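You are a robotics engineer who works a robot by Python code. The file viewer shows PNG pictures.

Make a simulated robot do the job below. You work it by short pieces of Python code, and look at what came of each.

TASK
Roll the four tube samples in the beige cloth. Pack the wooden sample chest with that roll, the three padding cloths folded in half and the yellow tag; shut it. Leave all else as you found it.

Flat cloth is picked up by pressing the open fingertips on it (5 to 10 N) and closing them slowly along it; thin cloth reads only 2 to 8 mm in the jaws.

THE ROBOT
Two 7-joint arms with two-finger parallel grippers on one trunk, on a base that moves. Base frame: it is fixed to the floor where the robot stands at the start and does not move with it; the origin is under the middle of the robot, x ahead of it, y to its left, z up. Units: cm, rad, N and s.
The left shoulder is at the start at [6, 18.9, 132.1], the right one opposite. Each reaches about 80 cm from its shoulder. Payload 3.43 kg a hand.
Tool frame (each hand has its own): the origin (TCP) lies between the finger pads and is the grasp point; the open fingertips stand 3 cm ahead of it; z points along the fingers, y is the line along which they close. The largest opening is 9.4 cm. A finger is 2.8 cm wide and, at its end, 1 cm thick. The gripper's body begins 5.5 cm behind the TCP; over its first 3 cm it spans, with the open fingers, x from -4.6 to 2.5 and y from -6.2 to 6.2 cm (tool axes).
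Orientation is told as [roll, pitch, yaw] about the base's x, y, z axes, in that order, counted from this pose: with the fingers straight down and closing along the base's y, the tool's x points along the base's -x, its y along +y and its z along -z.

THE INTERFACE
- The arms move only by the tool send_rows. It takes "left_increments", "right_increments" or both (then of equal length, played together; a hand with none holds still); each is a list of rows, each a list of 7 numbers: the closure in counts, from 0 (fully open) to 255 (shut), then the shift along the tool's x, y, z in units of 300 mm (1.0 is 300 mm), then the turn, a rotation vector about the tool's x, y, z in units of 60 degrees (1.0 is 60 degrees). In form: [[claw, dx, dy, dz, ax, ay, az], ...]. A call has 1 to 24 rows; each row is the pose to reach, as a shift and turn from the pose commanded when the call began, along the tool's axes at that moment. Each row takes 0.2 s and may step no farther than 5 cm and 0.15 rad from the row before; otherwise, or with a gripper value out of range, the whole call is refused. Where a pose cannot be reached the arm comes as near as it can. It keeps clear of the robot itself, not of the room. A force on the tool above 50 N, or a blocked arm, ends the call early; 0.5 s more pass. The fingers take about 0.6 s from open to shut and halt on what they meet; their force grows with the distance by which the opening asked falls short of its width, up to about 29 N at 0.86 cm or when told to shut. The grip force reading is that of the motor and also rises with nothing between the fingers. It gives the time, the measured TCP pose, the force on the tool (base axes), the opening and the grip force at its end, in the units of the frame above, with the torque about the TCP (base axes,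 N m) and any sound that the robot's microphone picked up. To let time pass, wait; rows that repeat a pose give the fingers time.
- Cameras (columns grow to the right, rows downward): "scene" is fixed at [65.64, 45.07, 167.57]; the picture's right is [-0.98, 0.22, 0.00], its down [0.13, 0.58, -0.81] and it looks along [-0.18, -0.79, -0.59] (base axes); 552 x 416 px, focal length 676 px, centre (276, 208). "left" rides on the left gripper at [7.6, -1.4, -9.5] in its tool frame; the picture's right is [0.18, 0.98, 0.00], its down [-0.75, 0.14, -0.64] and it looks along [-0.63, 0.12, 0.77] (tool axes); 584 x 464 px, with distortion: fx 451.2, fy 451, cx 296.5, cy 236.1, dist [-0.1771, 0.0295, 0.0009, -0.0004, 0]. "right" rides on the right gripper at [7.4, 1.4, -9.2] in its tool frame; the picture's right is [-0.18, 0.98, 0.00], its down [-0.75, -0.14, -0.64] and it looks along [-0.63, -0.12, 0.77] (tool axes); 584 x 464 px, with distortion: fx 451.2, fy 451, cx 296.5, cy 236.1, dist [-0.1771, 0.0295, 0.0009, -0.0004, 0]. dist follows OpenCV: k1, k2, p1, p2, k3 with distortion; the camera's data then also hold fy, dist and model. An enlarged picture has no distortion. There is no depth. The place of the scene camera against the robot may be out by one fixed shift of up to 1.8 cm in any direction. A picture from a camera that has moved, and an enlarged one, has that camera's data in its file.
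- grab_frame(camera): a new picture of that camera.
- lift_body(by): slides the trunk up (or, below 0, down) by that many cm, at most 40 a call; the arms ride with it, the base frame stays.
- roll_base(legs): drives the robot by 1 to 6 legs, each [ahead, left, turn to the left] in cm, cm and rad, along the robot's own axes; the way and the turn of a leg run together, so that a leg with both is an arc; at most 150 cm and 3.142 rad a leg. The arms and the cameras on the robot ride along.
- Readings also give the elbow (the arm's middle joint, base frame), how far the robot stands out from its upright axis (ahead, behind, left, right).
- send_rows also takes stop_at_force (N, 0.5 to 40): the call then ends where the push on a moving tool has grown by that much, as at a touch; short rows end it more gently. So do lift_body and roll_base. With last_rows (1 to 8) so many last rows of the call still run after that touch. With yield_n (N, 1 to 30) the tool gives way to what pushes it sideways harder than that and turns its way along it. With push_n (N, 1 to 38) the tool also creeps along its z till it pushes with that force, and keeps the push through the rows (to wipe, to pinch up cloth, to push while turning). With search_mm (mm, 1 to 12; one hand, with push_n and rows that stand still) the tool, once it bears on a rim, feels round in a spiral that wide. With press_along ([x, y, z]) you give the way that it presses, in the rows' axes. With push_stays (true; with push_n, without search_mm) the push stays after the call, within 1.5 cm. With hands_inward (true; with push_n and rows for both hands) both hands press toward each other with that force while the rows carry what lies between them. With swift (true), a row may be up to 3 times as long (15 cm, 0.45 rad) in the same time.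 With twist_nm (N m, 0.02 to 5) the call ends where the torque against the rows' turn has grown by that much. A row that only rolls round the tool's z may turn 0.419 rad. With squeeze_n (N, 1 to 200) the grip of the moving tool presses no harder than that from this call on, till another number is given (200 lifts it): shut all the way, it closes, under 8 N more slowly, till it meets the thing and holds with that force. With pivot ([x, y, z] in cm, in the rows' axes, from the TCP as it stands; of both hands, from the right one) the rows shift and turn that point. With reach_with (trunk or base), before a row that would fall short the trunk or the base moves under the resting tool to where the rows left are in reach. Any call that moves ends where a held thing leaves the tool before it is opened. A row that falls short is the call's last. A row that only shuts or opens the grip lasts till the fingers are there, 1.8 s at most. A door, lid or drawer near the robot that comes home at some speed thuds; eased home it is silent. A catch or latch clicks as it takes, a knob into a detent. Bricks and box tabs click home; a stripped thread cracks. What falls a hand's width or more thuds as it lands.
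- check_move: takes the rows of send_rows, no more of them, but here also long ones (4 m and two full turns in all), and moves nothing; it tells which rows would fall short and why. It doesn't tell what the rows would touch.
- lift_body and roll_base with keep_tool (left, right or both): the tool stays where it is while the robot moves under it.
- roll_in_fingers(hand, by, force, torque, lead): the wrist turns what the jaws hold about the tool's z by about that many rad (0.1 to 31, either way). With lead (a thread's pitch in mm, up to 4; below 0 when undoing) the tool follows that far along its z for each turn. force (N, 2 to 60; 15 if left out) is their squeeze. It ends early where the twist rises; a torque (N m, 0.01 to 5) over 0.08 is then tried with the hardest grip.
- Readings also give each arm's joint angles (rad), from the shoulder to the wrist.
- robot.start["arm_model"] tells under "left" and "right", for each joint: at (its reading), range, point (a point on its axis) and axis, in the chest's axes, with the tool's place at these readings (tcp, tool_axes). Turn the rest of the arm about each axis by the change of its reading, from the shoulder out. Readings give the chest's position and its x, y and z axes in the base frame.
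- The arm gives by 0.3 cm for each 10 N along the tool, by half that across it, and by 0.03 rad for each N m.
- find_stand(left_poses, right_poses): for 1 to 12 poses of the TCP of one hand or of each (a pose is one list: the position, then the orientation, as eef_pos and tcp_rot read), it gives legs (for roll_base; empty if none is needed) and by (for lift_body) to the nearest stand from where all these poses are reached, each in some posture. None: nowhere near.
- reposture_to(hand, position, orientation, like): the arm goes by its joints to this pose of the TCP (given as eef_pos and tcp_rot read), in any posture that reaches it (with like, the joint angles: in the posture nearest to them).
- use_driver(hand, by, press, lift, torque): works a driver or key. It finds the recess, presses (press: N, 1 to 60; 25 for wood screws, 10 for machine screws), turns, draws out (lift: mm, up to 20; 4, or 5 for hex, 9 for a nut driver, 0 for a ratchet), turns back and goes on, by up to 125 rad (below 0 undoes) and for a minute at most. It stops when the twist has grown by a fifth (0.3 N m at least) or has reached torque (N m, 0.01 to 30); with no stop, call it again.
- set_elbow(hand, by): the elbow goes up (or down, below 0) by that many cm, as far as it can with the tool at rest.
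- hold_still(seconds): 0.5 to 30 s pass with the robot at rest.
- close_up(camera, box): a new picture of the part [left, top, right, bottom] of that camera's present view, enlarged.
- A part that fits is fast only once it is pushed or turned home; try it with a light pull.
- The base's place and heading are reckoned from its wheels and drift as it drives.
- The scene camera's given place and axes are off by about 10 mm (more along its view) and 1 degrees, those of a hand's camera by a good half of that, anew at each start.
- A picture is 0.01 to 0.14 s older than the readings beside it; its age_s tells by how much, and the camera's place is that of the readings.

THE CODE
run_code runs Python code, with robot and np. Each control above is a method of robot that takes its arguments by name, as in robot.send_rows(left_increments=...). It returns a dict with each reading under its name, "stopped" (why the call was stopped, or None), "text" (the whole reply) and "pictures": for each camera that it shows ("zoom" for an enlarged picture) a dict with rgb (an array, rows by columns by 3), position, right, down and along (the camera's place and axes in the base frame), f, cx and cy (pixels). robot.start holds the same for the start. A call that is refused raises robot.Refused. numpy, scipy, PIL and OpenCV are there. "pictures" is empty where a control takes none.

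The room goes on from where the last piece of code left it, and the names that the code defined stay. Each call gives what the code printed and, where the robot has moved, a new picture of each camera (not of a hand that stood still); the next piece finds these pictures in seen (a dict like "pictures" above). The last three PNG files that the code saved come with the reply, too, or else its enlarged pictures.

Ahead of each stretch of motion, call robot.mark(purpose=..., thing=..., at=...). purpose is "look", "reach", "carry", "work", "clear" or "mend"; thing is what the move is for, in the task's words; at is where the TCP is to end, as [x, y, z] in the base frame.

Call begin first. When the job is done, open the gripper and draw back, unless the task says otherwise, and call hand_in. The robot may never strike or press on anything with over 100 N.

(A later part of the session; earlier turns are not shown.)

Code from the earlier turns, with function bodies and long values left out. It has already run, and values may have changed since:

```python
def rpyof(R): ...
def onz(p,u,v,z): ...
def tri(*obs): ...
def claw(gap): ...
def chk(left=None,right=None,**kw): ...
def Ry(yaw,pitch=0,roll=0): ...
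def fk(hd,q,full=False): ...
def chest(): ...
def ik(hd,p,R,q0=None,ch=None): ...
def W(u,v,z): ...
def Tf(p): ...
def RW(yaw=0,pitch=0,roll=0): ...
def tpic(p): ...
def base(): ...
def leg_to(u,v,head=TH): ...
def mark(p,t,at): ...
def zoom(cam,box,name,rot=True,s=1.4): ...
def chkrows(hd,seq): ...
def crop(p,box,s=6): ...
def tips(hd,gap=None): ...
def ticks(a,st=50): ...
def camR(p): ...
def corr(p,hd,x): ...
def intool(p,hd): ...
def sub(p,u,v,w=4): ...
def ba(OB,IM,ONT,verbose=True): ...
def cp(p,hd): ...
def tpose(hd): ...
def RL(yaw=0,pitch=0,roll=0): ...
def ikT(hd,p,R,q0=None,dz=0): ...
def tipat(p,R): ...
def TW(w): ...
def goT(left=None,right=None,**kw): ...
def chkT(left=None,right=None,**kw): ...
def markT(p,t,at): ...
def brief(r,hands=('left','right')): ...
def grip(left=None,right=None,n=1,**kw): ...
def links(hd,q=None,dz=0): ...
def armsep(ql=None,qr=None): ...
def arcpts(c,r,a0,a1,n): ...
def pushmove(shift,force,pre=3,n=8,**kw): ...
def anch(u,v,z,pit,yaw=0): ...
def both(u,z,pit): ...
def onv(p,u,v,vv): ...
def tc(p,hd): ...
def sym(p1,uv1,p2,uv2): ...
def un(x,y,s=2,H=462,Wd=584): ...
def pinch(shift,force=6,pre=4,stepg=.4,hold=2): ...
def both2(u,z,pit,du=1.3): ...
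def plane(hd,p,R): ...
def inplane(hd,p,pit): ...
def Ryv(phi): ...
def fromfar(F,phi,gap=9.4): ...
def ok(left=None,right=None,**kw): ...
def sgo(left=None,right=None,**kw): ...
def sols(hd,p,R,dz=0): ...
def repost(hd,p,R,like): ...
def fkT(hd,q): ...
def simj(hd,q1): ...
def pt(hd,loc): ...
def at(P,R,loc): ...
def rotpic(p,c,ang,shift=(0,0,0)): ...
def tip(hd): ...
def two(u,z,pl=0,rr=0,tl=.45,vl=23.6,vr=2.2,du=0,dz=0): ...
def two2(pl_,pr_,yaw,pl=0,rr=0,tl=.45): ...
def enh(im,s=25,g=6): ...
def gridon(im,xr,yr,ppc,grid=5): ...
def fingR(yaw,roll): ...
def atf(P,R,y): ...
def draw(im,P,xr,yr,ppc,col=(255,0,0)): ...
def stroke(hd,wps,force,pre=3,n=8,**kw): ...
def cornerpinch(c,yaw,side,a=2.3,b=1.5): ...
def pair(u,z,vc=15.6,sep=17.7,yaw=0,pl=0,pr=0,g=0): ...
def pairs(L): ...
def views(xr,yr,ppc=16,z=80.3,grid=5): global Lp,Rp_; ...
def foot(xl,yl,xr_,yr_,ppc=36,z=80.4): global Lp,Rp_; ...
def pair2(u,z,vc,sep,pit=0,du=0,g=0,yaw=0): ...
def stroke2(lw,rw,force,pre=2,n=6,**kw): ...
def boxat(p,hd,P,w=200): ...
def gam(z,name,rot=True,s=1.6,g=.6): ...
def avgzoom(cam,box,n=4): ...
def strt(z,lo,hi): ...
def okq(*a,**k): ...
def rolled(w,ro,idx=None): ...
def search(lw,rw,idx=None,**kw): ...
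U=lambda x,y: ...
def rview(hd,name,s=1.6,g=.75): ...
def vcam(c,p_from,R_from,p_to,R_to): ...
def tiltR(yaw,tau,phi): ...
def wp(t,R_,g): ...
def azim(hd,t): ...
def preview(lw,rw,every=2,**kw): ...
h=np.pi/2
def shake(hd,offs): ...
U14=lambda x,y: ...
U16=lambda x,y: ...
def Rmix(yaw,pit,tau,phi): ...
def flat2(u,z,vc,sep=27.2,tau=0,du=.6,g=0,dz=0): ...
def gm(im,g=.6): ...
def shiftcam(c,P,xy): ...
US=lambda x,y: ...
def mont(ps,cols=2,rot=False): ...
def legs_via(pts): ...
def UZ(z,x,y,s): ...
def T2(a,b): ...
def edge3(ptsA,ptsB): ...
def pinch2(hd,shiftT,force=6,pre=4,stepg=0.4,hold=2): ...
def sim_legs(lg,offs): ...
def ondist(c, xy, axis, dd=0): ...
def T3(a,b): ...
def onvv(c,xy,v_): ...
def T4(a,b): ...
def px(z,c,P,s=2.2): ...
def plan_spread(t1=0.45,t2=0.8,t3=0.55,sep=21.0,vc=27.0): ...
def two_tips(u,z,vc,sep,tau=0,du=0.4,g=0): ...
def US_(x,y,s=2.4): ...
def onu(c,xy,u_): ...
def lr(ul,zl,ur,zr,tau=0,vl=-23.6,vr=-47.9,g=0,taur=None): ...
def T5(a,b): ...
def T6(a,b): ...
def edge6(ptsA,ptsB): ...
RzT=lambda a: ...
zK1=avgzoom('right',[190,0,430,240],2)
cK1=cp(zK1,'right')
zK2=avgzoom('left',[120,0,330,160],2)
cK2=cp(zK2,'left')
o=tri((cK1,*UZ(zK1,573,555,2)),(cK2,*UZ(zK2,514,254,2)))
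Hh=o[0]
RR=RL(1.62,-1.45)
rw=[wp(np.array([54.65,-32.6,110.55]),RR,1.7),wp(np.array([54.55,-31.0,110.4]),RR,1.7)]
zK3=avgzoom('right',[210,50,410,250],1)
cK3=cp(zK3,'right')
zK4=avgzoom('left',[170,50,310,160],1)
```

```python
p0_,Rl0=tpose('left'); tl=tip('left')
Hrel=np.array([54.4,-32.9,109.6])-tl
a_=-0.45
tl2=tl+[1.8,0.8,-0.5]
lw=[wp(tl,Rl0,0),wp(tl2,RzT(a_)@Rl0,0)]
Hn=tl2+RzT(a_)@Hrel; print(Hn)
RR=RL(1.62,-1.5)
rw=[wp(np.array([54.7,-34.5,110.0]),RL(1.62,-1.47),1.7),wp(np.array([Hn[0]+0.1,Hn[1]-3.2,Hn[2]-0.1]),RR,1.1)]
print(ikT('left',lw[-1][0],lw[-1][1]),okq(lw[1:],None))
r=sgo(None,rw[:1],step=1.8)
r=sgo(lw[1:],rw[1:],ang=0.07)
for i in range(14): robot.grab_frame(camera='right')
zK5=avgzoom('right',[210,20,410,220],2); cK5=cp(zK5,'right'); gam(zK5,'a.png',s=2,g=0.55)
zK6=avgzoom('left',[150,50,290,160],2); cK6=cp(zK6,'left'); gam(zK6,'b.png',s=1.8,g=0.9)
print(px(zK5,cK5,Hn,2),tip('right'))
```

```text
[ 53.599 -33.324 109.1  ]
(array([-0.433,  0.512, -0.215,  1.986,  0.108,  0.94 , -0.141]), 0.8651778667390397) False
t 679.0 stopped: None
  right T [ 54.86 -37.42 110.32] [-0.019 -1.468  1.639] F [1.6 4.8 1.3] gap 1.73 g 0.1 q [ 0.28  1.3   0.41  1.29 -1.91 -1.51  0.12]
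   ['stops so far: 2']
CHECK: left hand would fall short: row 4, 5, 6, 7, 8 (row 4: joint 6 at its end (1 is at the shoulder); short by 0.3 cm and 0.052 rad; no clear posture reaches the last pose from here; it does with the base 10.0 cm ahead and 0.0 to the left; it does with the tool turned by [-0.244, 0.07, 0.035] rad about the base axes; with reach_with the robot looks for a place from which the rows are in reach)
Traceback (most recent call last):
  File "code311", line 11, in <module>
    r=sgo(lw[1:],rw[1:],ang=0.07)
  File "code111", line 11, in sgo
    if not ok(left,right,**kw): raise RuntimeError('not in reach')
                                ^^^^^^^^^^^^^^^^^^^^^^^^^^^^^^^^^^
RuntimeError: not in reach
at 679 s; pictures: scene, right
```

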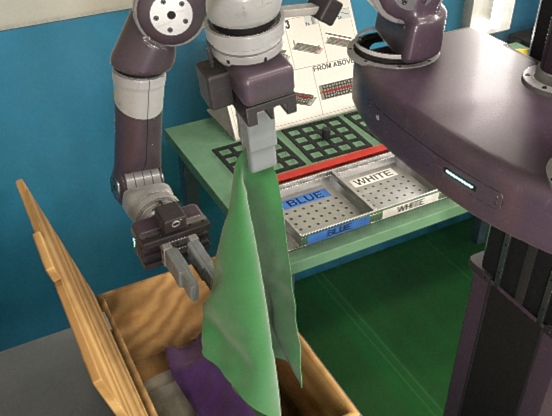

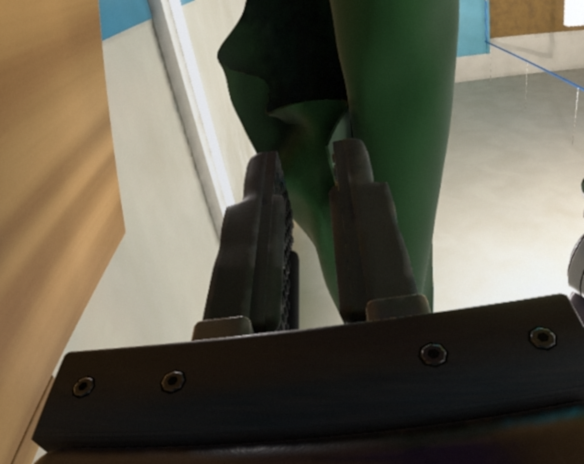

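```python
for i in range(16): robot.grab_frame(camera='right')
zK5=avgzoom('right',[210,20,410,220],2); cK5=cp(zK5,'right'); gam(zK5,'a.png',s=2,g=0.55)
zK6=avgzoom('left',[150,50,290,160],2); cK6=cp(zK6,'left'); gam(zK6,'b.png',s=1.8,g=0.9)
for d_ in [(0,0,0),(-2,0,0),(0,2,0),(0,0,-2),(-2,2,-1)]:
    for a_ in (-0.3,-0.45):
        q,e=ikT('left',tipat(tl+d_,RzT(a_)@Rl0),RzT(a_)@Rl0); print(d_,a_,np.round(q,2),round(e,2))
```

```text
(0, 0, 0) -0.3 [-0.46  0.47 -0.21  2.03  0.13  0.94  0.02] 0.48
(0, 0, 0) -0.45 [-0.47  0.47 -0.21  2.03  0.11  0.94 -0.11] 0.74
(-2, 0, 0) -0.3 [-0.49  0.43 -0.21  2.08  0.14  0.94  0.04] 0.06
(-2, 0, 0) -0.45 [-0.5   0.44 -0.21  2.08  0.12  0.94 -0.09] 0.32
(0, 2, 0) -0.3 [-0.41  0.45 -0.21  2.06  0.13  0.94 -0.02] 0.36
(0, 2, 0) -0.45 [-0.42  0.45 -0.21  2.06  0.11  0.94 -0.15] 0.6
(0, 0, -2) -0.3 [-0.46  0.39  0.03  1.9   0.14  0.92  0.01] 0.0
(0, 0, -2) -0.45 [-0.47  0.41  0.02  1.89  0.11  0.94 -0.11] 0.0
(-2, 2, -1) -0.3 [-0.43  0.3   0.03  2.    0.13  0.91 -0.01] 0.0
(-2, 2, -1) -0.45 [-0.45  0.31  0.03  1.99  0.11  0.93 -0.14] 0.0
at 683 s; pictures: a.png, b.png
```

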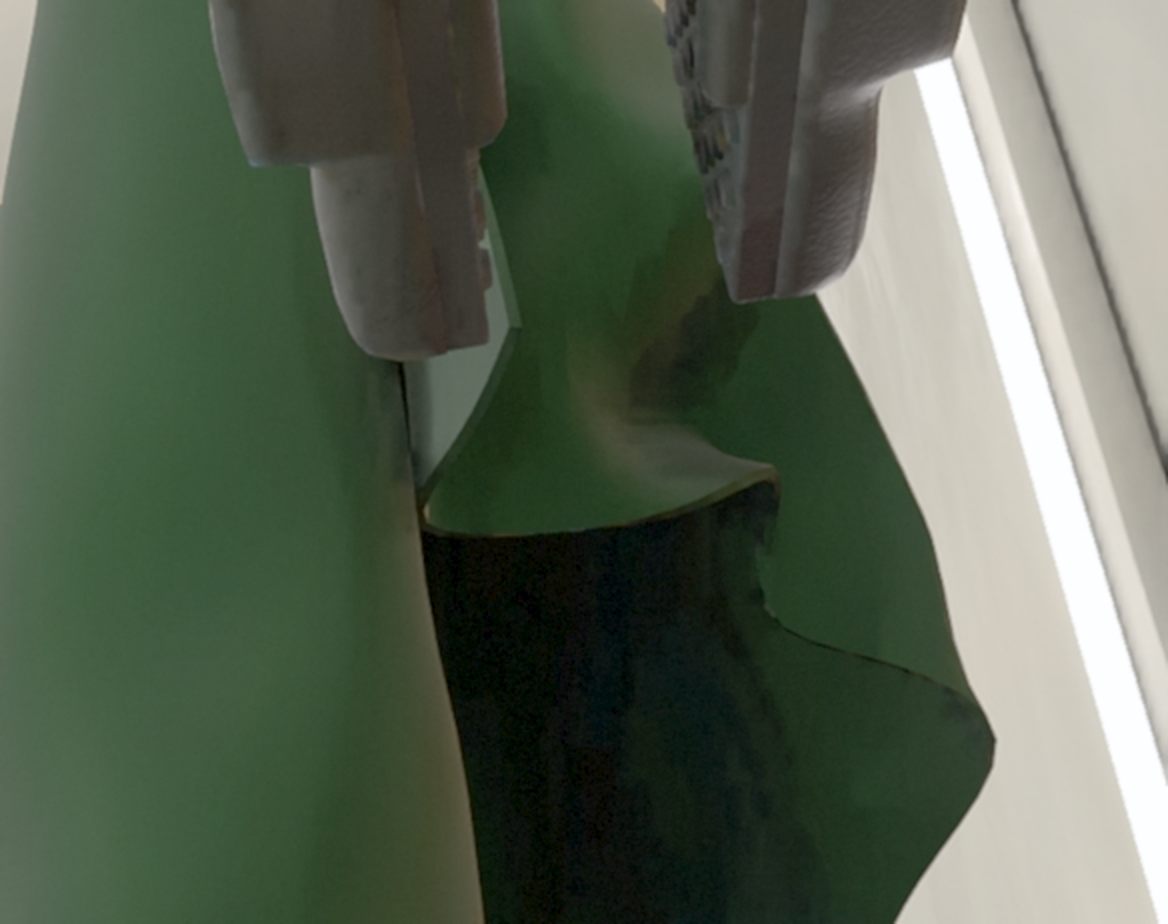

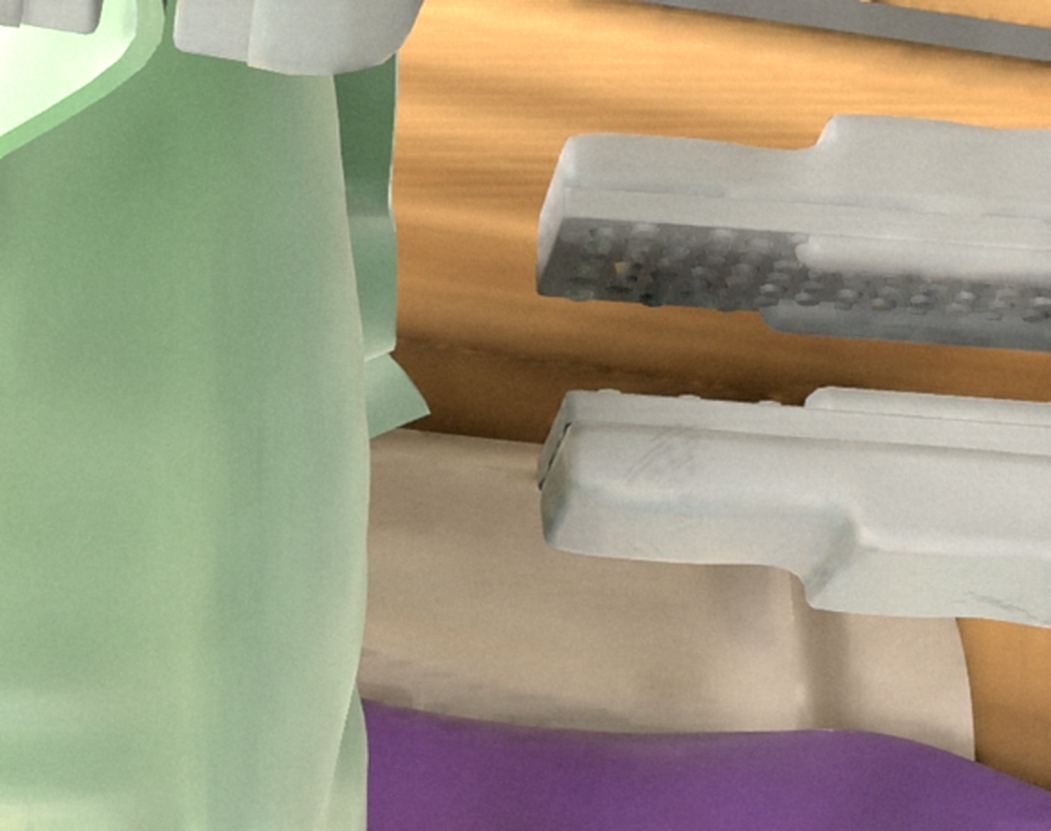

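```python
o=tri((cK5,*UZ(zK5,520,328,2)),(cK6,*UZ(zK6,429,412,1.8))); H0=onvv(cK5,UZ(zK5,520,328,2),o[0][1]-0.15); print(o,H0)
Hrel=H0-tl; a_=-0.25; tl2=tl+[0.6,0.8,-1.6]
Hn=tl2+RzT(a_)@Hrel; print(Hn)
lw=[wp(tl2,RzT(a_)@Rl0,0)]
RR=RL(1.65,-1.5)
rw=[wp(np.array([Hn[0]+0.1,Hn[1]-1.8,Hn[2]+0.1]),RR,1.0)]
print(ikT('left',lw[-1][0],lw[-1][1]),okq(lw,rw))
r=sgo(lw,rw,ang=0.04,step=0.6)
for i in range(14): robot.grab_frame(camera='right')
zK5=avgzoom('right',[210,20,410,220],2); cK5=cp(zK5,'right'); gam(zK5,'a.png',s=2,g=0.55)
zK6=avgzoom('left',[150,50,290,160],2); cK6=cp(zK6,'left'); gam(zK6,'b.png',s=1.8,g=0.9)
print(px(zK5,cK5,Hn,2),tip('right'))
```

```text
(array([ 54.153, -32.979, 109.682]), [0.26, 0.26]) [ 53.914 -33.129 109.522]
[ 53.094 -33.027 107.922]
(array([-0.432,  0.392,  0.021,  1.899,  0.137,  0.932,  0.036]), 8.139755775978458e-06) True
t 685.9 stopped: None
  left T [ 51.4  -26.89 132.3 ] [-0.101  0.11  -0.312] F [-0.3  0.4  0.3] gap 0.2 g 29.4 q [-0.43  0.38  0.03  1.9   0.14  0.93  0.03]
  right T [ 53.39 -37.84 108.24] [-0.057 -1.501  1.705] F [1.8 4.7 1.5] gap 1.05 g 0.2 q [ 0.29  1.39  0.41  1.23 -1.95 -1.54  0.1 ]
   ['stops so far: 2']
(604, 302) [ 53.158 -34.857 108.031]
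at 686 s; pictures: scene, right, left, a.png, b.png
```

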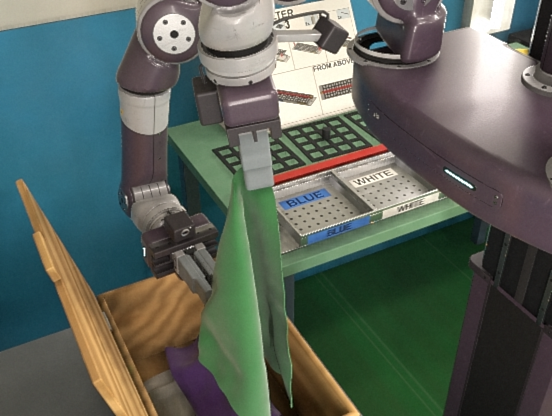

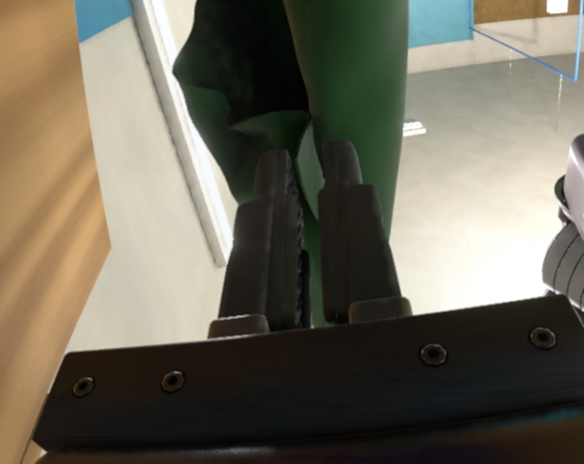

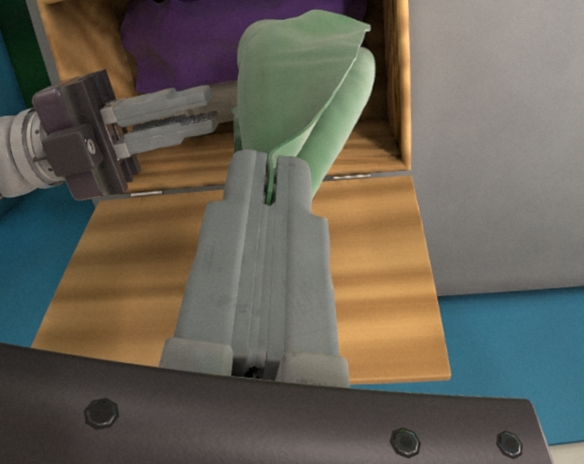

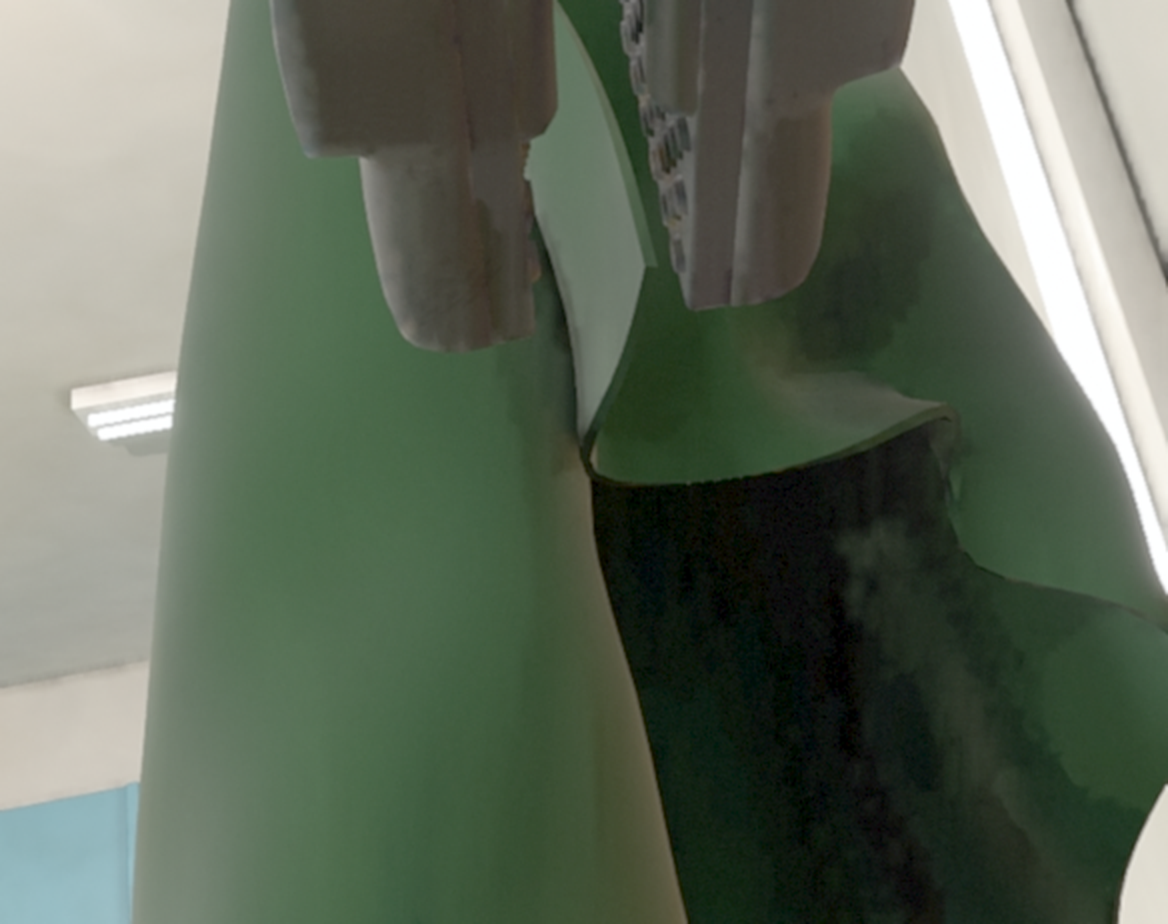

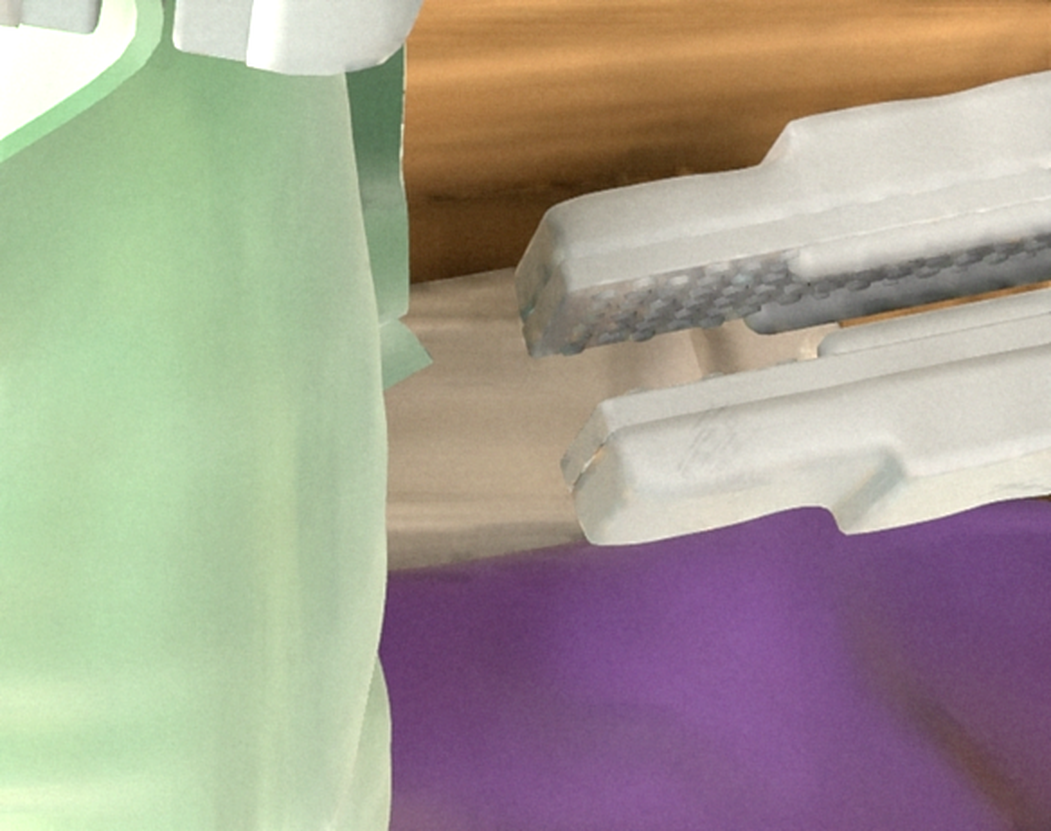

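```python
o=tri((cK5,*UZ(zK5,650,265,2)),(cK6,*UZ(zK6,431,361,1.8))); H0=onvv(cK5,UZ(zK5,650,265,2),o[0][1]-0.15); print(o,H0)
for nm,xy,dv in [('base',(585,460),2.4),('e',(620,130),0.4),('e2',(575,30),0.8),('pl',(560,270),2.2),('notch',(950,410),1.3)]:
    print(nm,np.round(onvv(cK5,UZ(zK5,*xy,2),H0[1]+dv),2))
rw=[wp(H0+[0.3,-0.3,0.0],RR,1.0),wp(H0+[0.15,0.8,0.0],RR,1.0),wp(H0+[0.0,1.75,0.0],RR,1.0)]
r=sgo(None,rw,step=0.6); print(tip('right'))
zK3=avgzoom('right',[210,50,410,250],2); gam(zK3,'a.png',s=2,g=0.45)
zK4=avgzoom('left',[170,50,310,160],1); gam(zK4,'b.png',s=1.8,g=0.9)
```

```text
(array([ 53.802, -33.08 , 108.263]), [0.26, 0.26]) [ 53.549 -33.23  108.086]
base [ 52.64 -30.83 107.39]
e [ 53.54 -32.83 109.72]
e2 [ 53.31 -32.43 111.18]
pl [ 52.72 -31.03 109.31]
notch [ 55.97 -31.93 106.75]
t 688.1 stopped: None
  right T [ 53.79 -34.47 108.28] [ 0.075 -1.506  1.575] F [1.8 4.6 1.4] gap 1.05 g 0.0 q [ 0.2   1.39  0.42  1.24 -1.86 -1.53  0.1 ]
   ['stops so far: 2']
[ 53.551 -31.485 108.086]
at 689 s; pictures: scene, right, a.png, b.png
```

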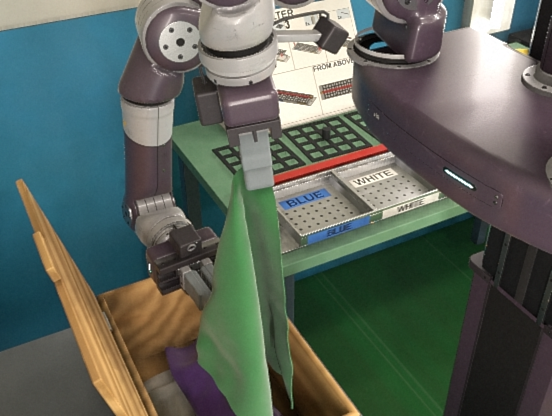

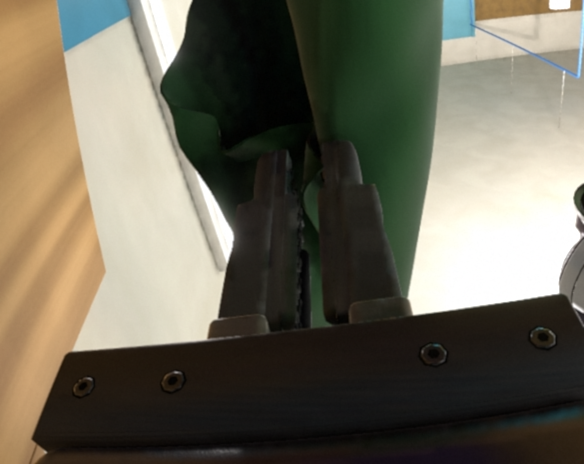

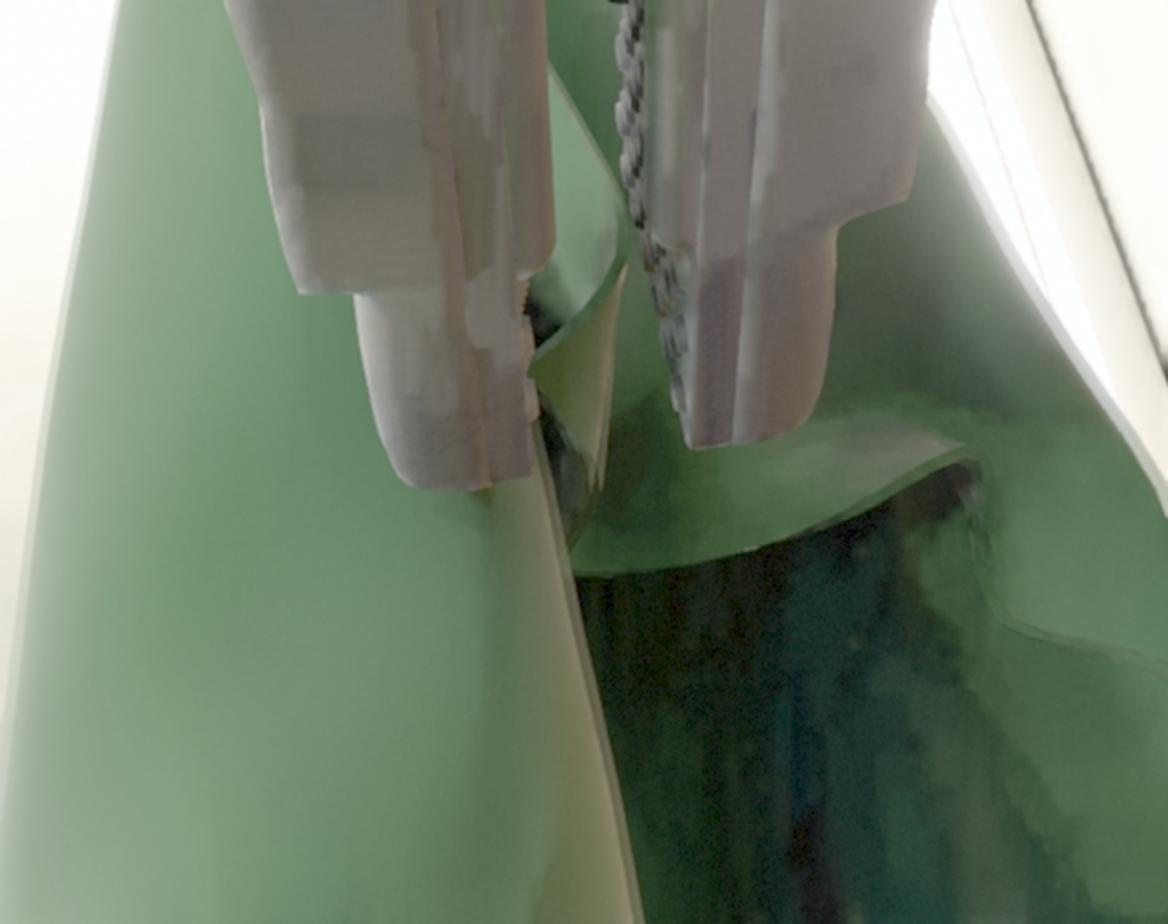

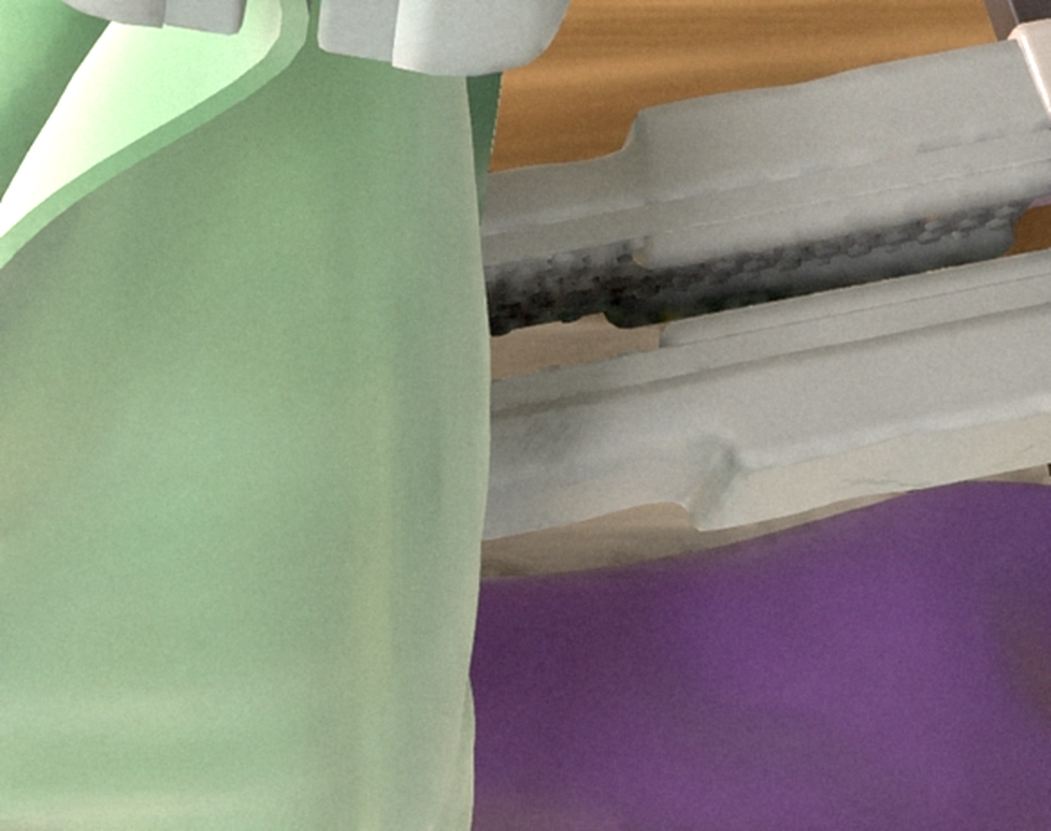

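```python
tl=tip('left'); print(tl)
Rn=RL(-0.45,0.13,-0.5)
lw=[wp(tl+[0,0,0.3],Rn,0)]
rw=[wp(np.array([54.2,-35.5,108.3]),RR,1.0),wp(np.array([54.5,-39,108.8]),RL(1.62,-1.45),2.0)]
print(np.round(rpyof(Rn),2),ikT('left',lw[-1][0],lw[-1][1]),okq(lw,None))
r=sgo(None,rw[:1],step=2)
r=sgo(lw,rw[1:],ang=0.09)
for i in range(14): robot.grab_frame(camera='right')
zK5=avgzoom('right',[170,0,450,240],2); cK5=cp(zK5,'right'); gam(zK5,'a.png',s=2,g=0.55)
rview('left','b.png')
```

```text
[ 50.998 -27.055 129.323]
[-0.5   0.13 -0.45] (array([-0.227,  0.548, -0.215,  2.091,  0.556,  0.94 , -0.554]), 2.101411673002624) False
t 690.3 stopped: None
  right T [ 54.47 -38.47 108.58] [ 0.031 -1.496  1.618] F [1.6 4.8 1.3] gap 1.05 g 0.0 q [ 0.3   1.4   0.39  1.2  -1.96 -1.55  0.14]
   ['stops so far: 2']
CHECK: left hand would fall short: row 4, 5, 6 (row 4: joint 6 at its end (1 is at the shoulder); short by 0.4 cm and 0.105 rad; another posture of the arm reaches the last pose; with reach_with the robot looks for a place from which the rows are in reach)
Traceback (most recent call last):
  File "code315", line 7, in <module>
    r=sgo(lw,rw[1:],ang=0.09)
  File "code111", line 11, in sgo
    if not ok(left,right,**kw): raise RuntimeError('not in reach')
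                                ^^^^^^^^^^^^^^^^^^^^^^^^^^^^^^^^^^
RuntimeError: not in reach
at 691 s; pictures: scene, right
```

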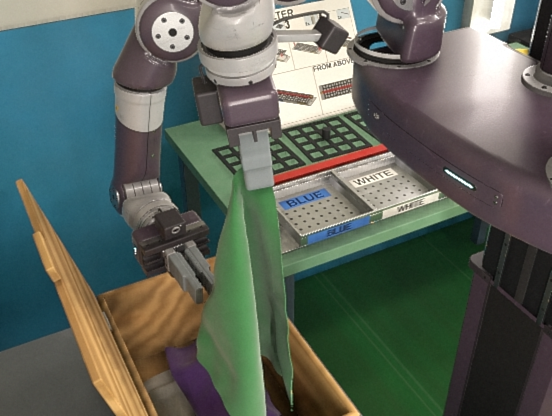

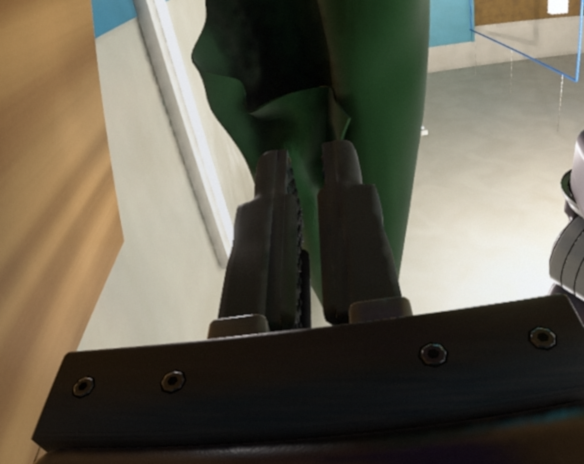

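```python
for i in range(16): robot.grab_frame(camera='right')
zK5=avgzoom('right',[210,20,410,220],2); cK5=cp(zK5,'right'); gam(zK5,'a.png',s=2,g=0.55)
zK6=avgzoom('left',[150,50,290,160],2); cK6=cp(zK6,'left'); gam(zK6,'b.png',s=1.8,g=0.9)
zK7=avgzoom('scene',[170,200,330,416],2); gam(zK7,'c.png',rot=False,s=2,g=0.9)
```

```text
at 694 s; pictures: a.png, b.png, c.png
```

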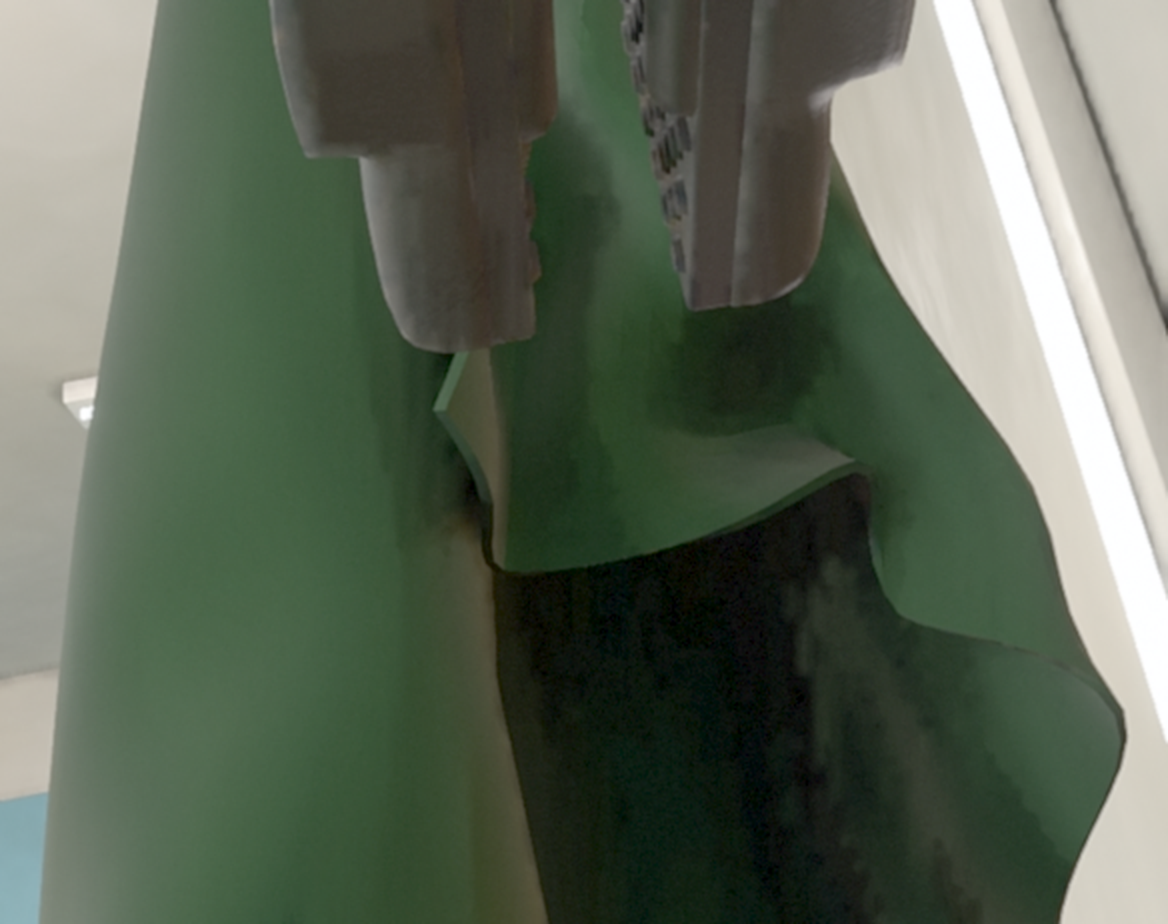

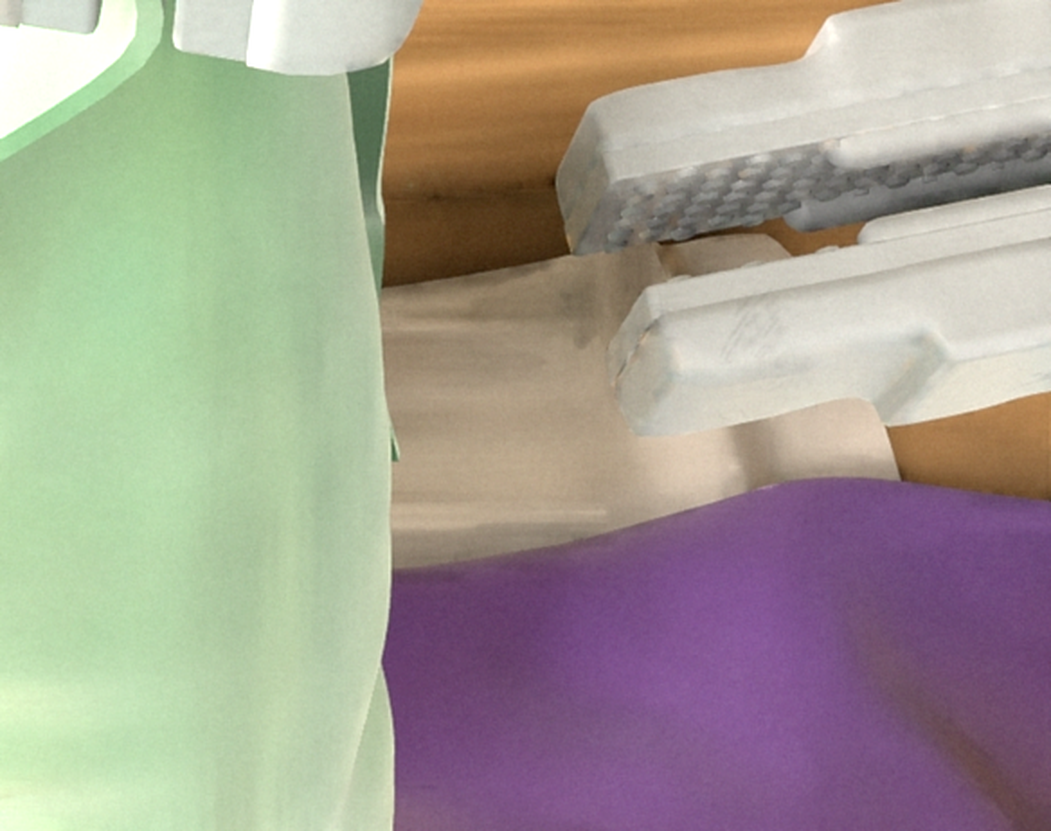

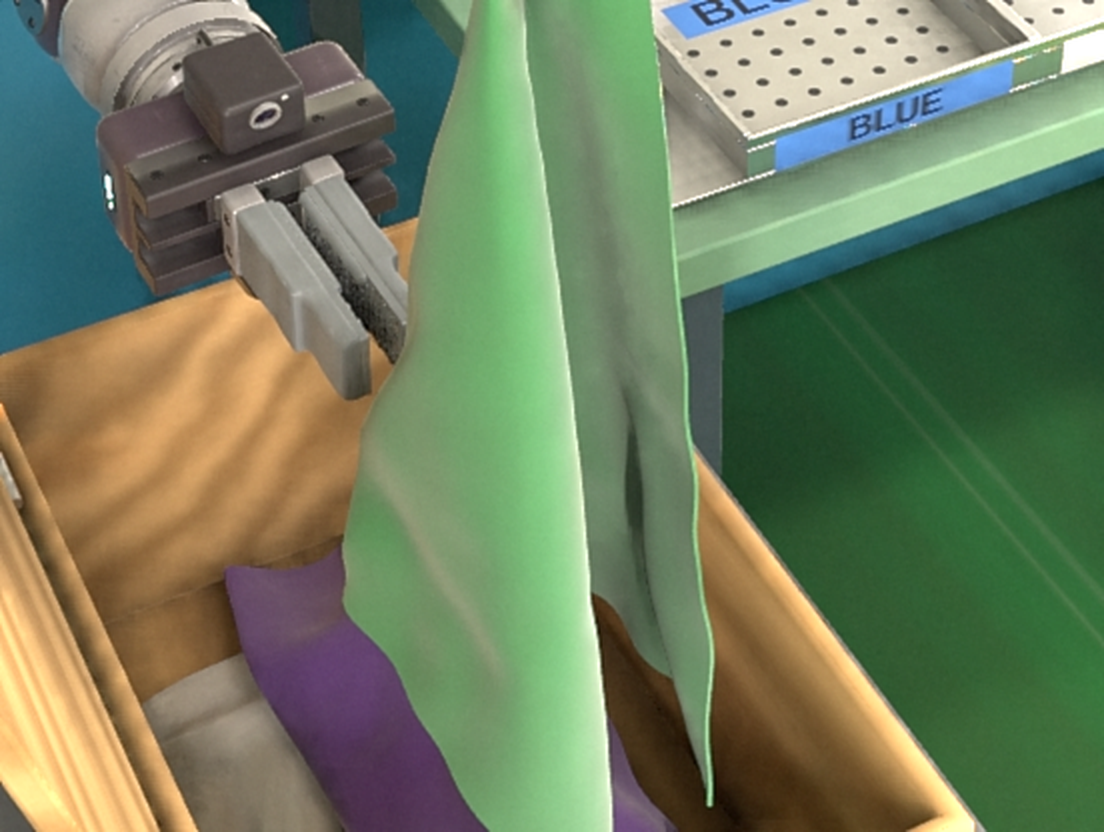

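```python
pL_=robot.grab_frame(camera='left')['pictures']['left']; cL=cp(pL_,'left')
c7=tpic(zK7); Pf=max([pt('right',(1.4,s_*0.75,3)) for s_ in (-1,1)],key=lambda p:p[0]); c7s=shiftcam(c7,Pf,US_(370,392,2))
o=tri((c7s,*US_(710,805,2)),(cL,369,27)); print(o); tl=tip('left'); rel=o[0]-tl; print(rel)
for xy in [(345,17),(318,12),(280,20),(250,30),(240,50)]: print(xy,np.round(onz(cL,*xy,o[0][2]-0.5),1))
tl2=np.array([53.5,-22,138.]); az=azim('left',tl2); print(az)
for yaw in (2.5,2.7,2.9):
    for tau,ph in ((0.35,az),(0.45,az-0.5)):
        R_=tiltR(yaw,tau,ph); q,e=ikT('left',tipat(tl2,R_),R_,q0=np.array([-.4,.3,0,2,.2,.7,2.6])); print(yaw,tau,np.round(q,2),round(e,2))
```

```text
(array([ 49.914, -21.39 ,  98.357]), [0.27, 0.27])
[ -1.095   5.699 -30.966]
(345, 17) [ 49.1 -23.7  97.9]
(318, 12) [ 48.4 -26.1  97.9]
(280, 20) [ 48.8 -29.7  97.9]
(250, 30) [ 49.3 -32.6  97.9]
(240, 50) [ 51.1 -33.9  97.9]
-0.34573053480580596
2.5 0.35 [-0.35  0.02 -0.04  2.19 -0.    0.63  2.85] 0.0
2.5 0.45 [-0.17  0.01 -0.02  2.21  0.48  0.64  2.32] 0.0
2.7 0.35 [-0.33  0.11 -0.21  2.27  0.05  0.62  2.98] 0.45
2.7 0.45 [-0.17  0.01 -0.02  2.21  0.48  0.64  2.52] 0.0
2.9 0.35 [-0.26  0.1  -0.21  2.29  0.19  0.61  2.98] 1.85
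2.9 0.45 [-0.17  0.01 -0.03  2.21  0.48  0.64  2.72] 0.0
at 694 s; pictures: none, as the robot has not moved
```

```python
ts=[np.array(x,float) for x in [(52,-25.5,134),(53,-23.5,137),(53.5,-22,138)]]
lw=[wp(ts[0],tiltR(0.4,0.15,az),0),wp(ts[1],tiltR(1.5,0.33,az-0.2),0),wp(ts[2],tiltR(2.65,0.42,az-0.4),0)]
rw=[wp(np.array([54.5,-37,108.5]),RL(1.6,-1.45),2.0),wp(np.array([54.5,-38,108.8]),RL(h,-1.45),3.0)]
print(okq(lw,rw,ang=0.13))
markT('mend','third padding cloth, bunched corner',lw[-1][0])
r=sgo(lw,rw,ang=0.13)
for i in range(20): robot.grab_frame(camera='right')
zM1=avgzoom('right',[130,0,490,290],1); cM1=cp(zM1,'right'); gam(zM1,'a.png',s=2,g=0.55)
rview('left','b.png')
```

```text
True
t 700.6 stopped: None
  left T [ 52.57 -21.14 140.75] [0.105 0.407 2.668] F [-0.4  0.2 -0.2] gap 0.2 g 28.3 q [-0.21 -0.03  0.03  2.18  0.36  0.62  2.6 ]
  right T [ 54.53 -40.96 109.09] [-0.035 -1.452  1.611] F [1.6 4.7 1.3] gap 3.03 g 0.1 q [ 0.38  1.33  0.42  1.26 -1.96 -1.5   0.12]
   ['stops so far: 2']
at 702 s; pictures: scene, right, left, a.png, b.png
```

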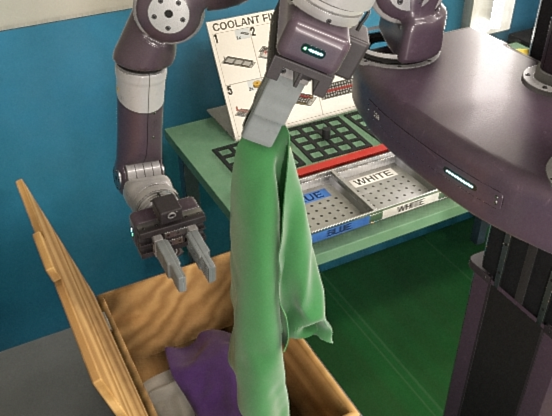

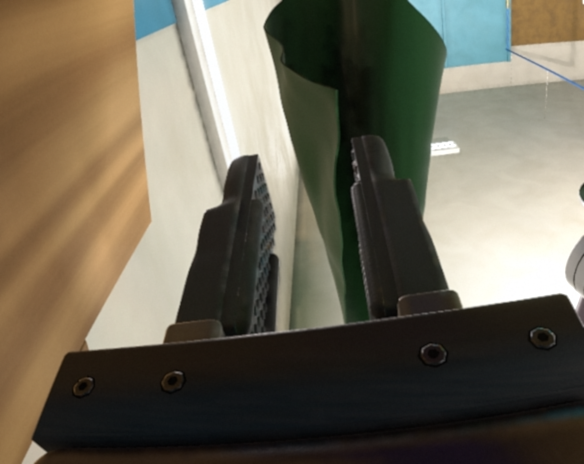

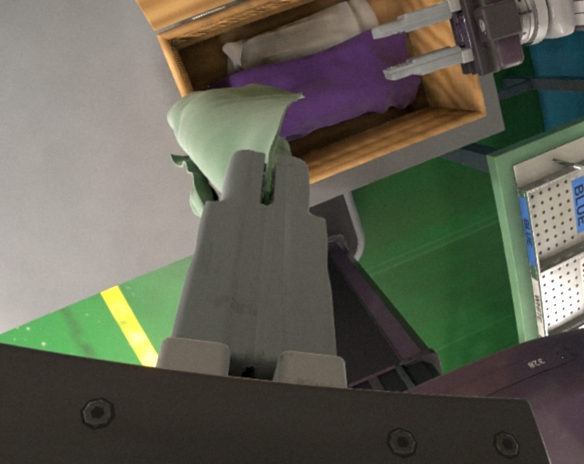

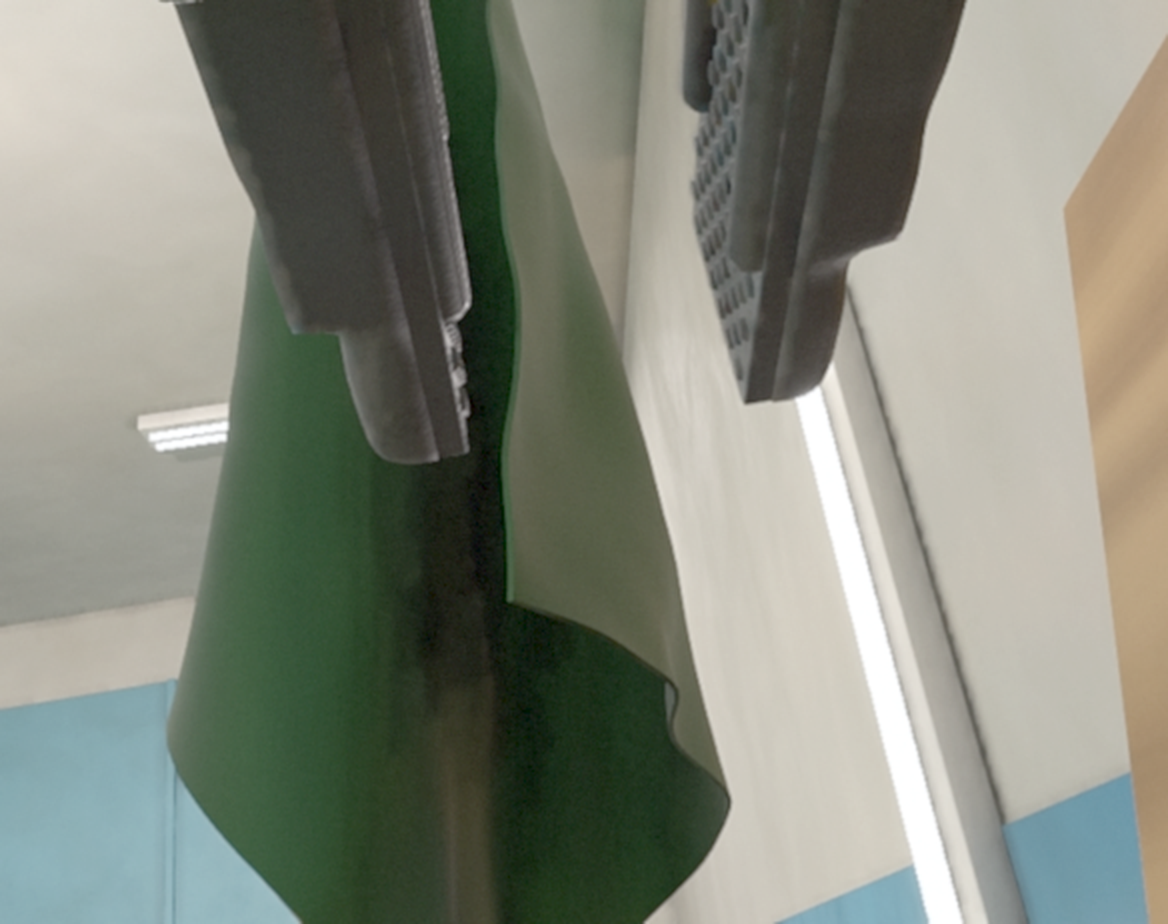

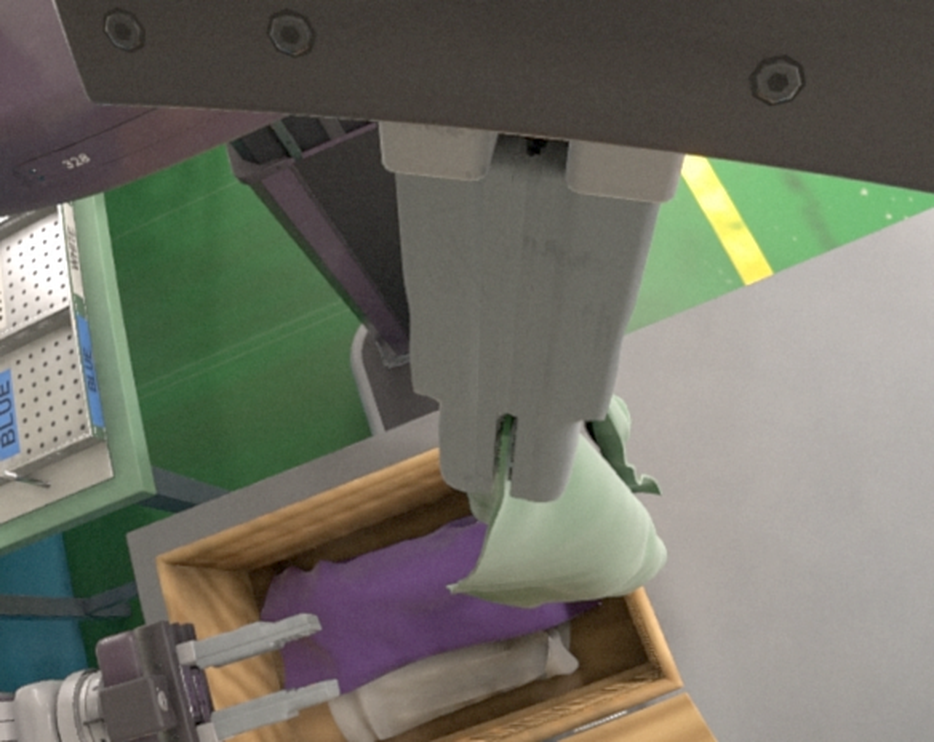

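```python
zM1=avgzoom('right',[130,0,490,290],2); cM1=cp(zM1,'right'); gam(zM1,'a.png',s=2,g=0.55)
zM2=avgzoom('left',[150,50,340,200],2); cM2=cp(zM2,'left'); gam(zM2,'b.png',s=2,g=0.9)
```

```text
at 702 s; pictures: a.png, b.png
```

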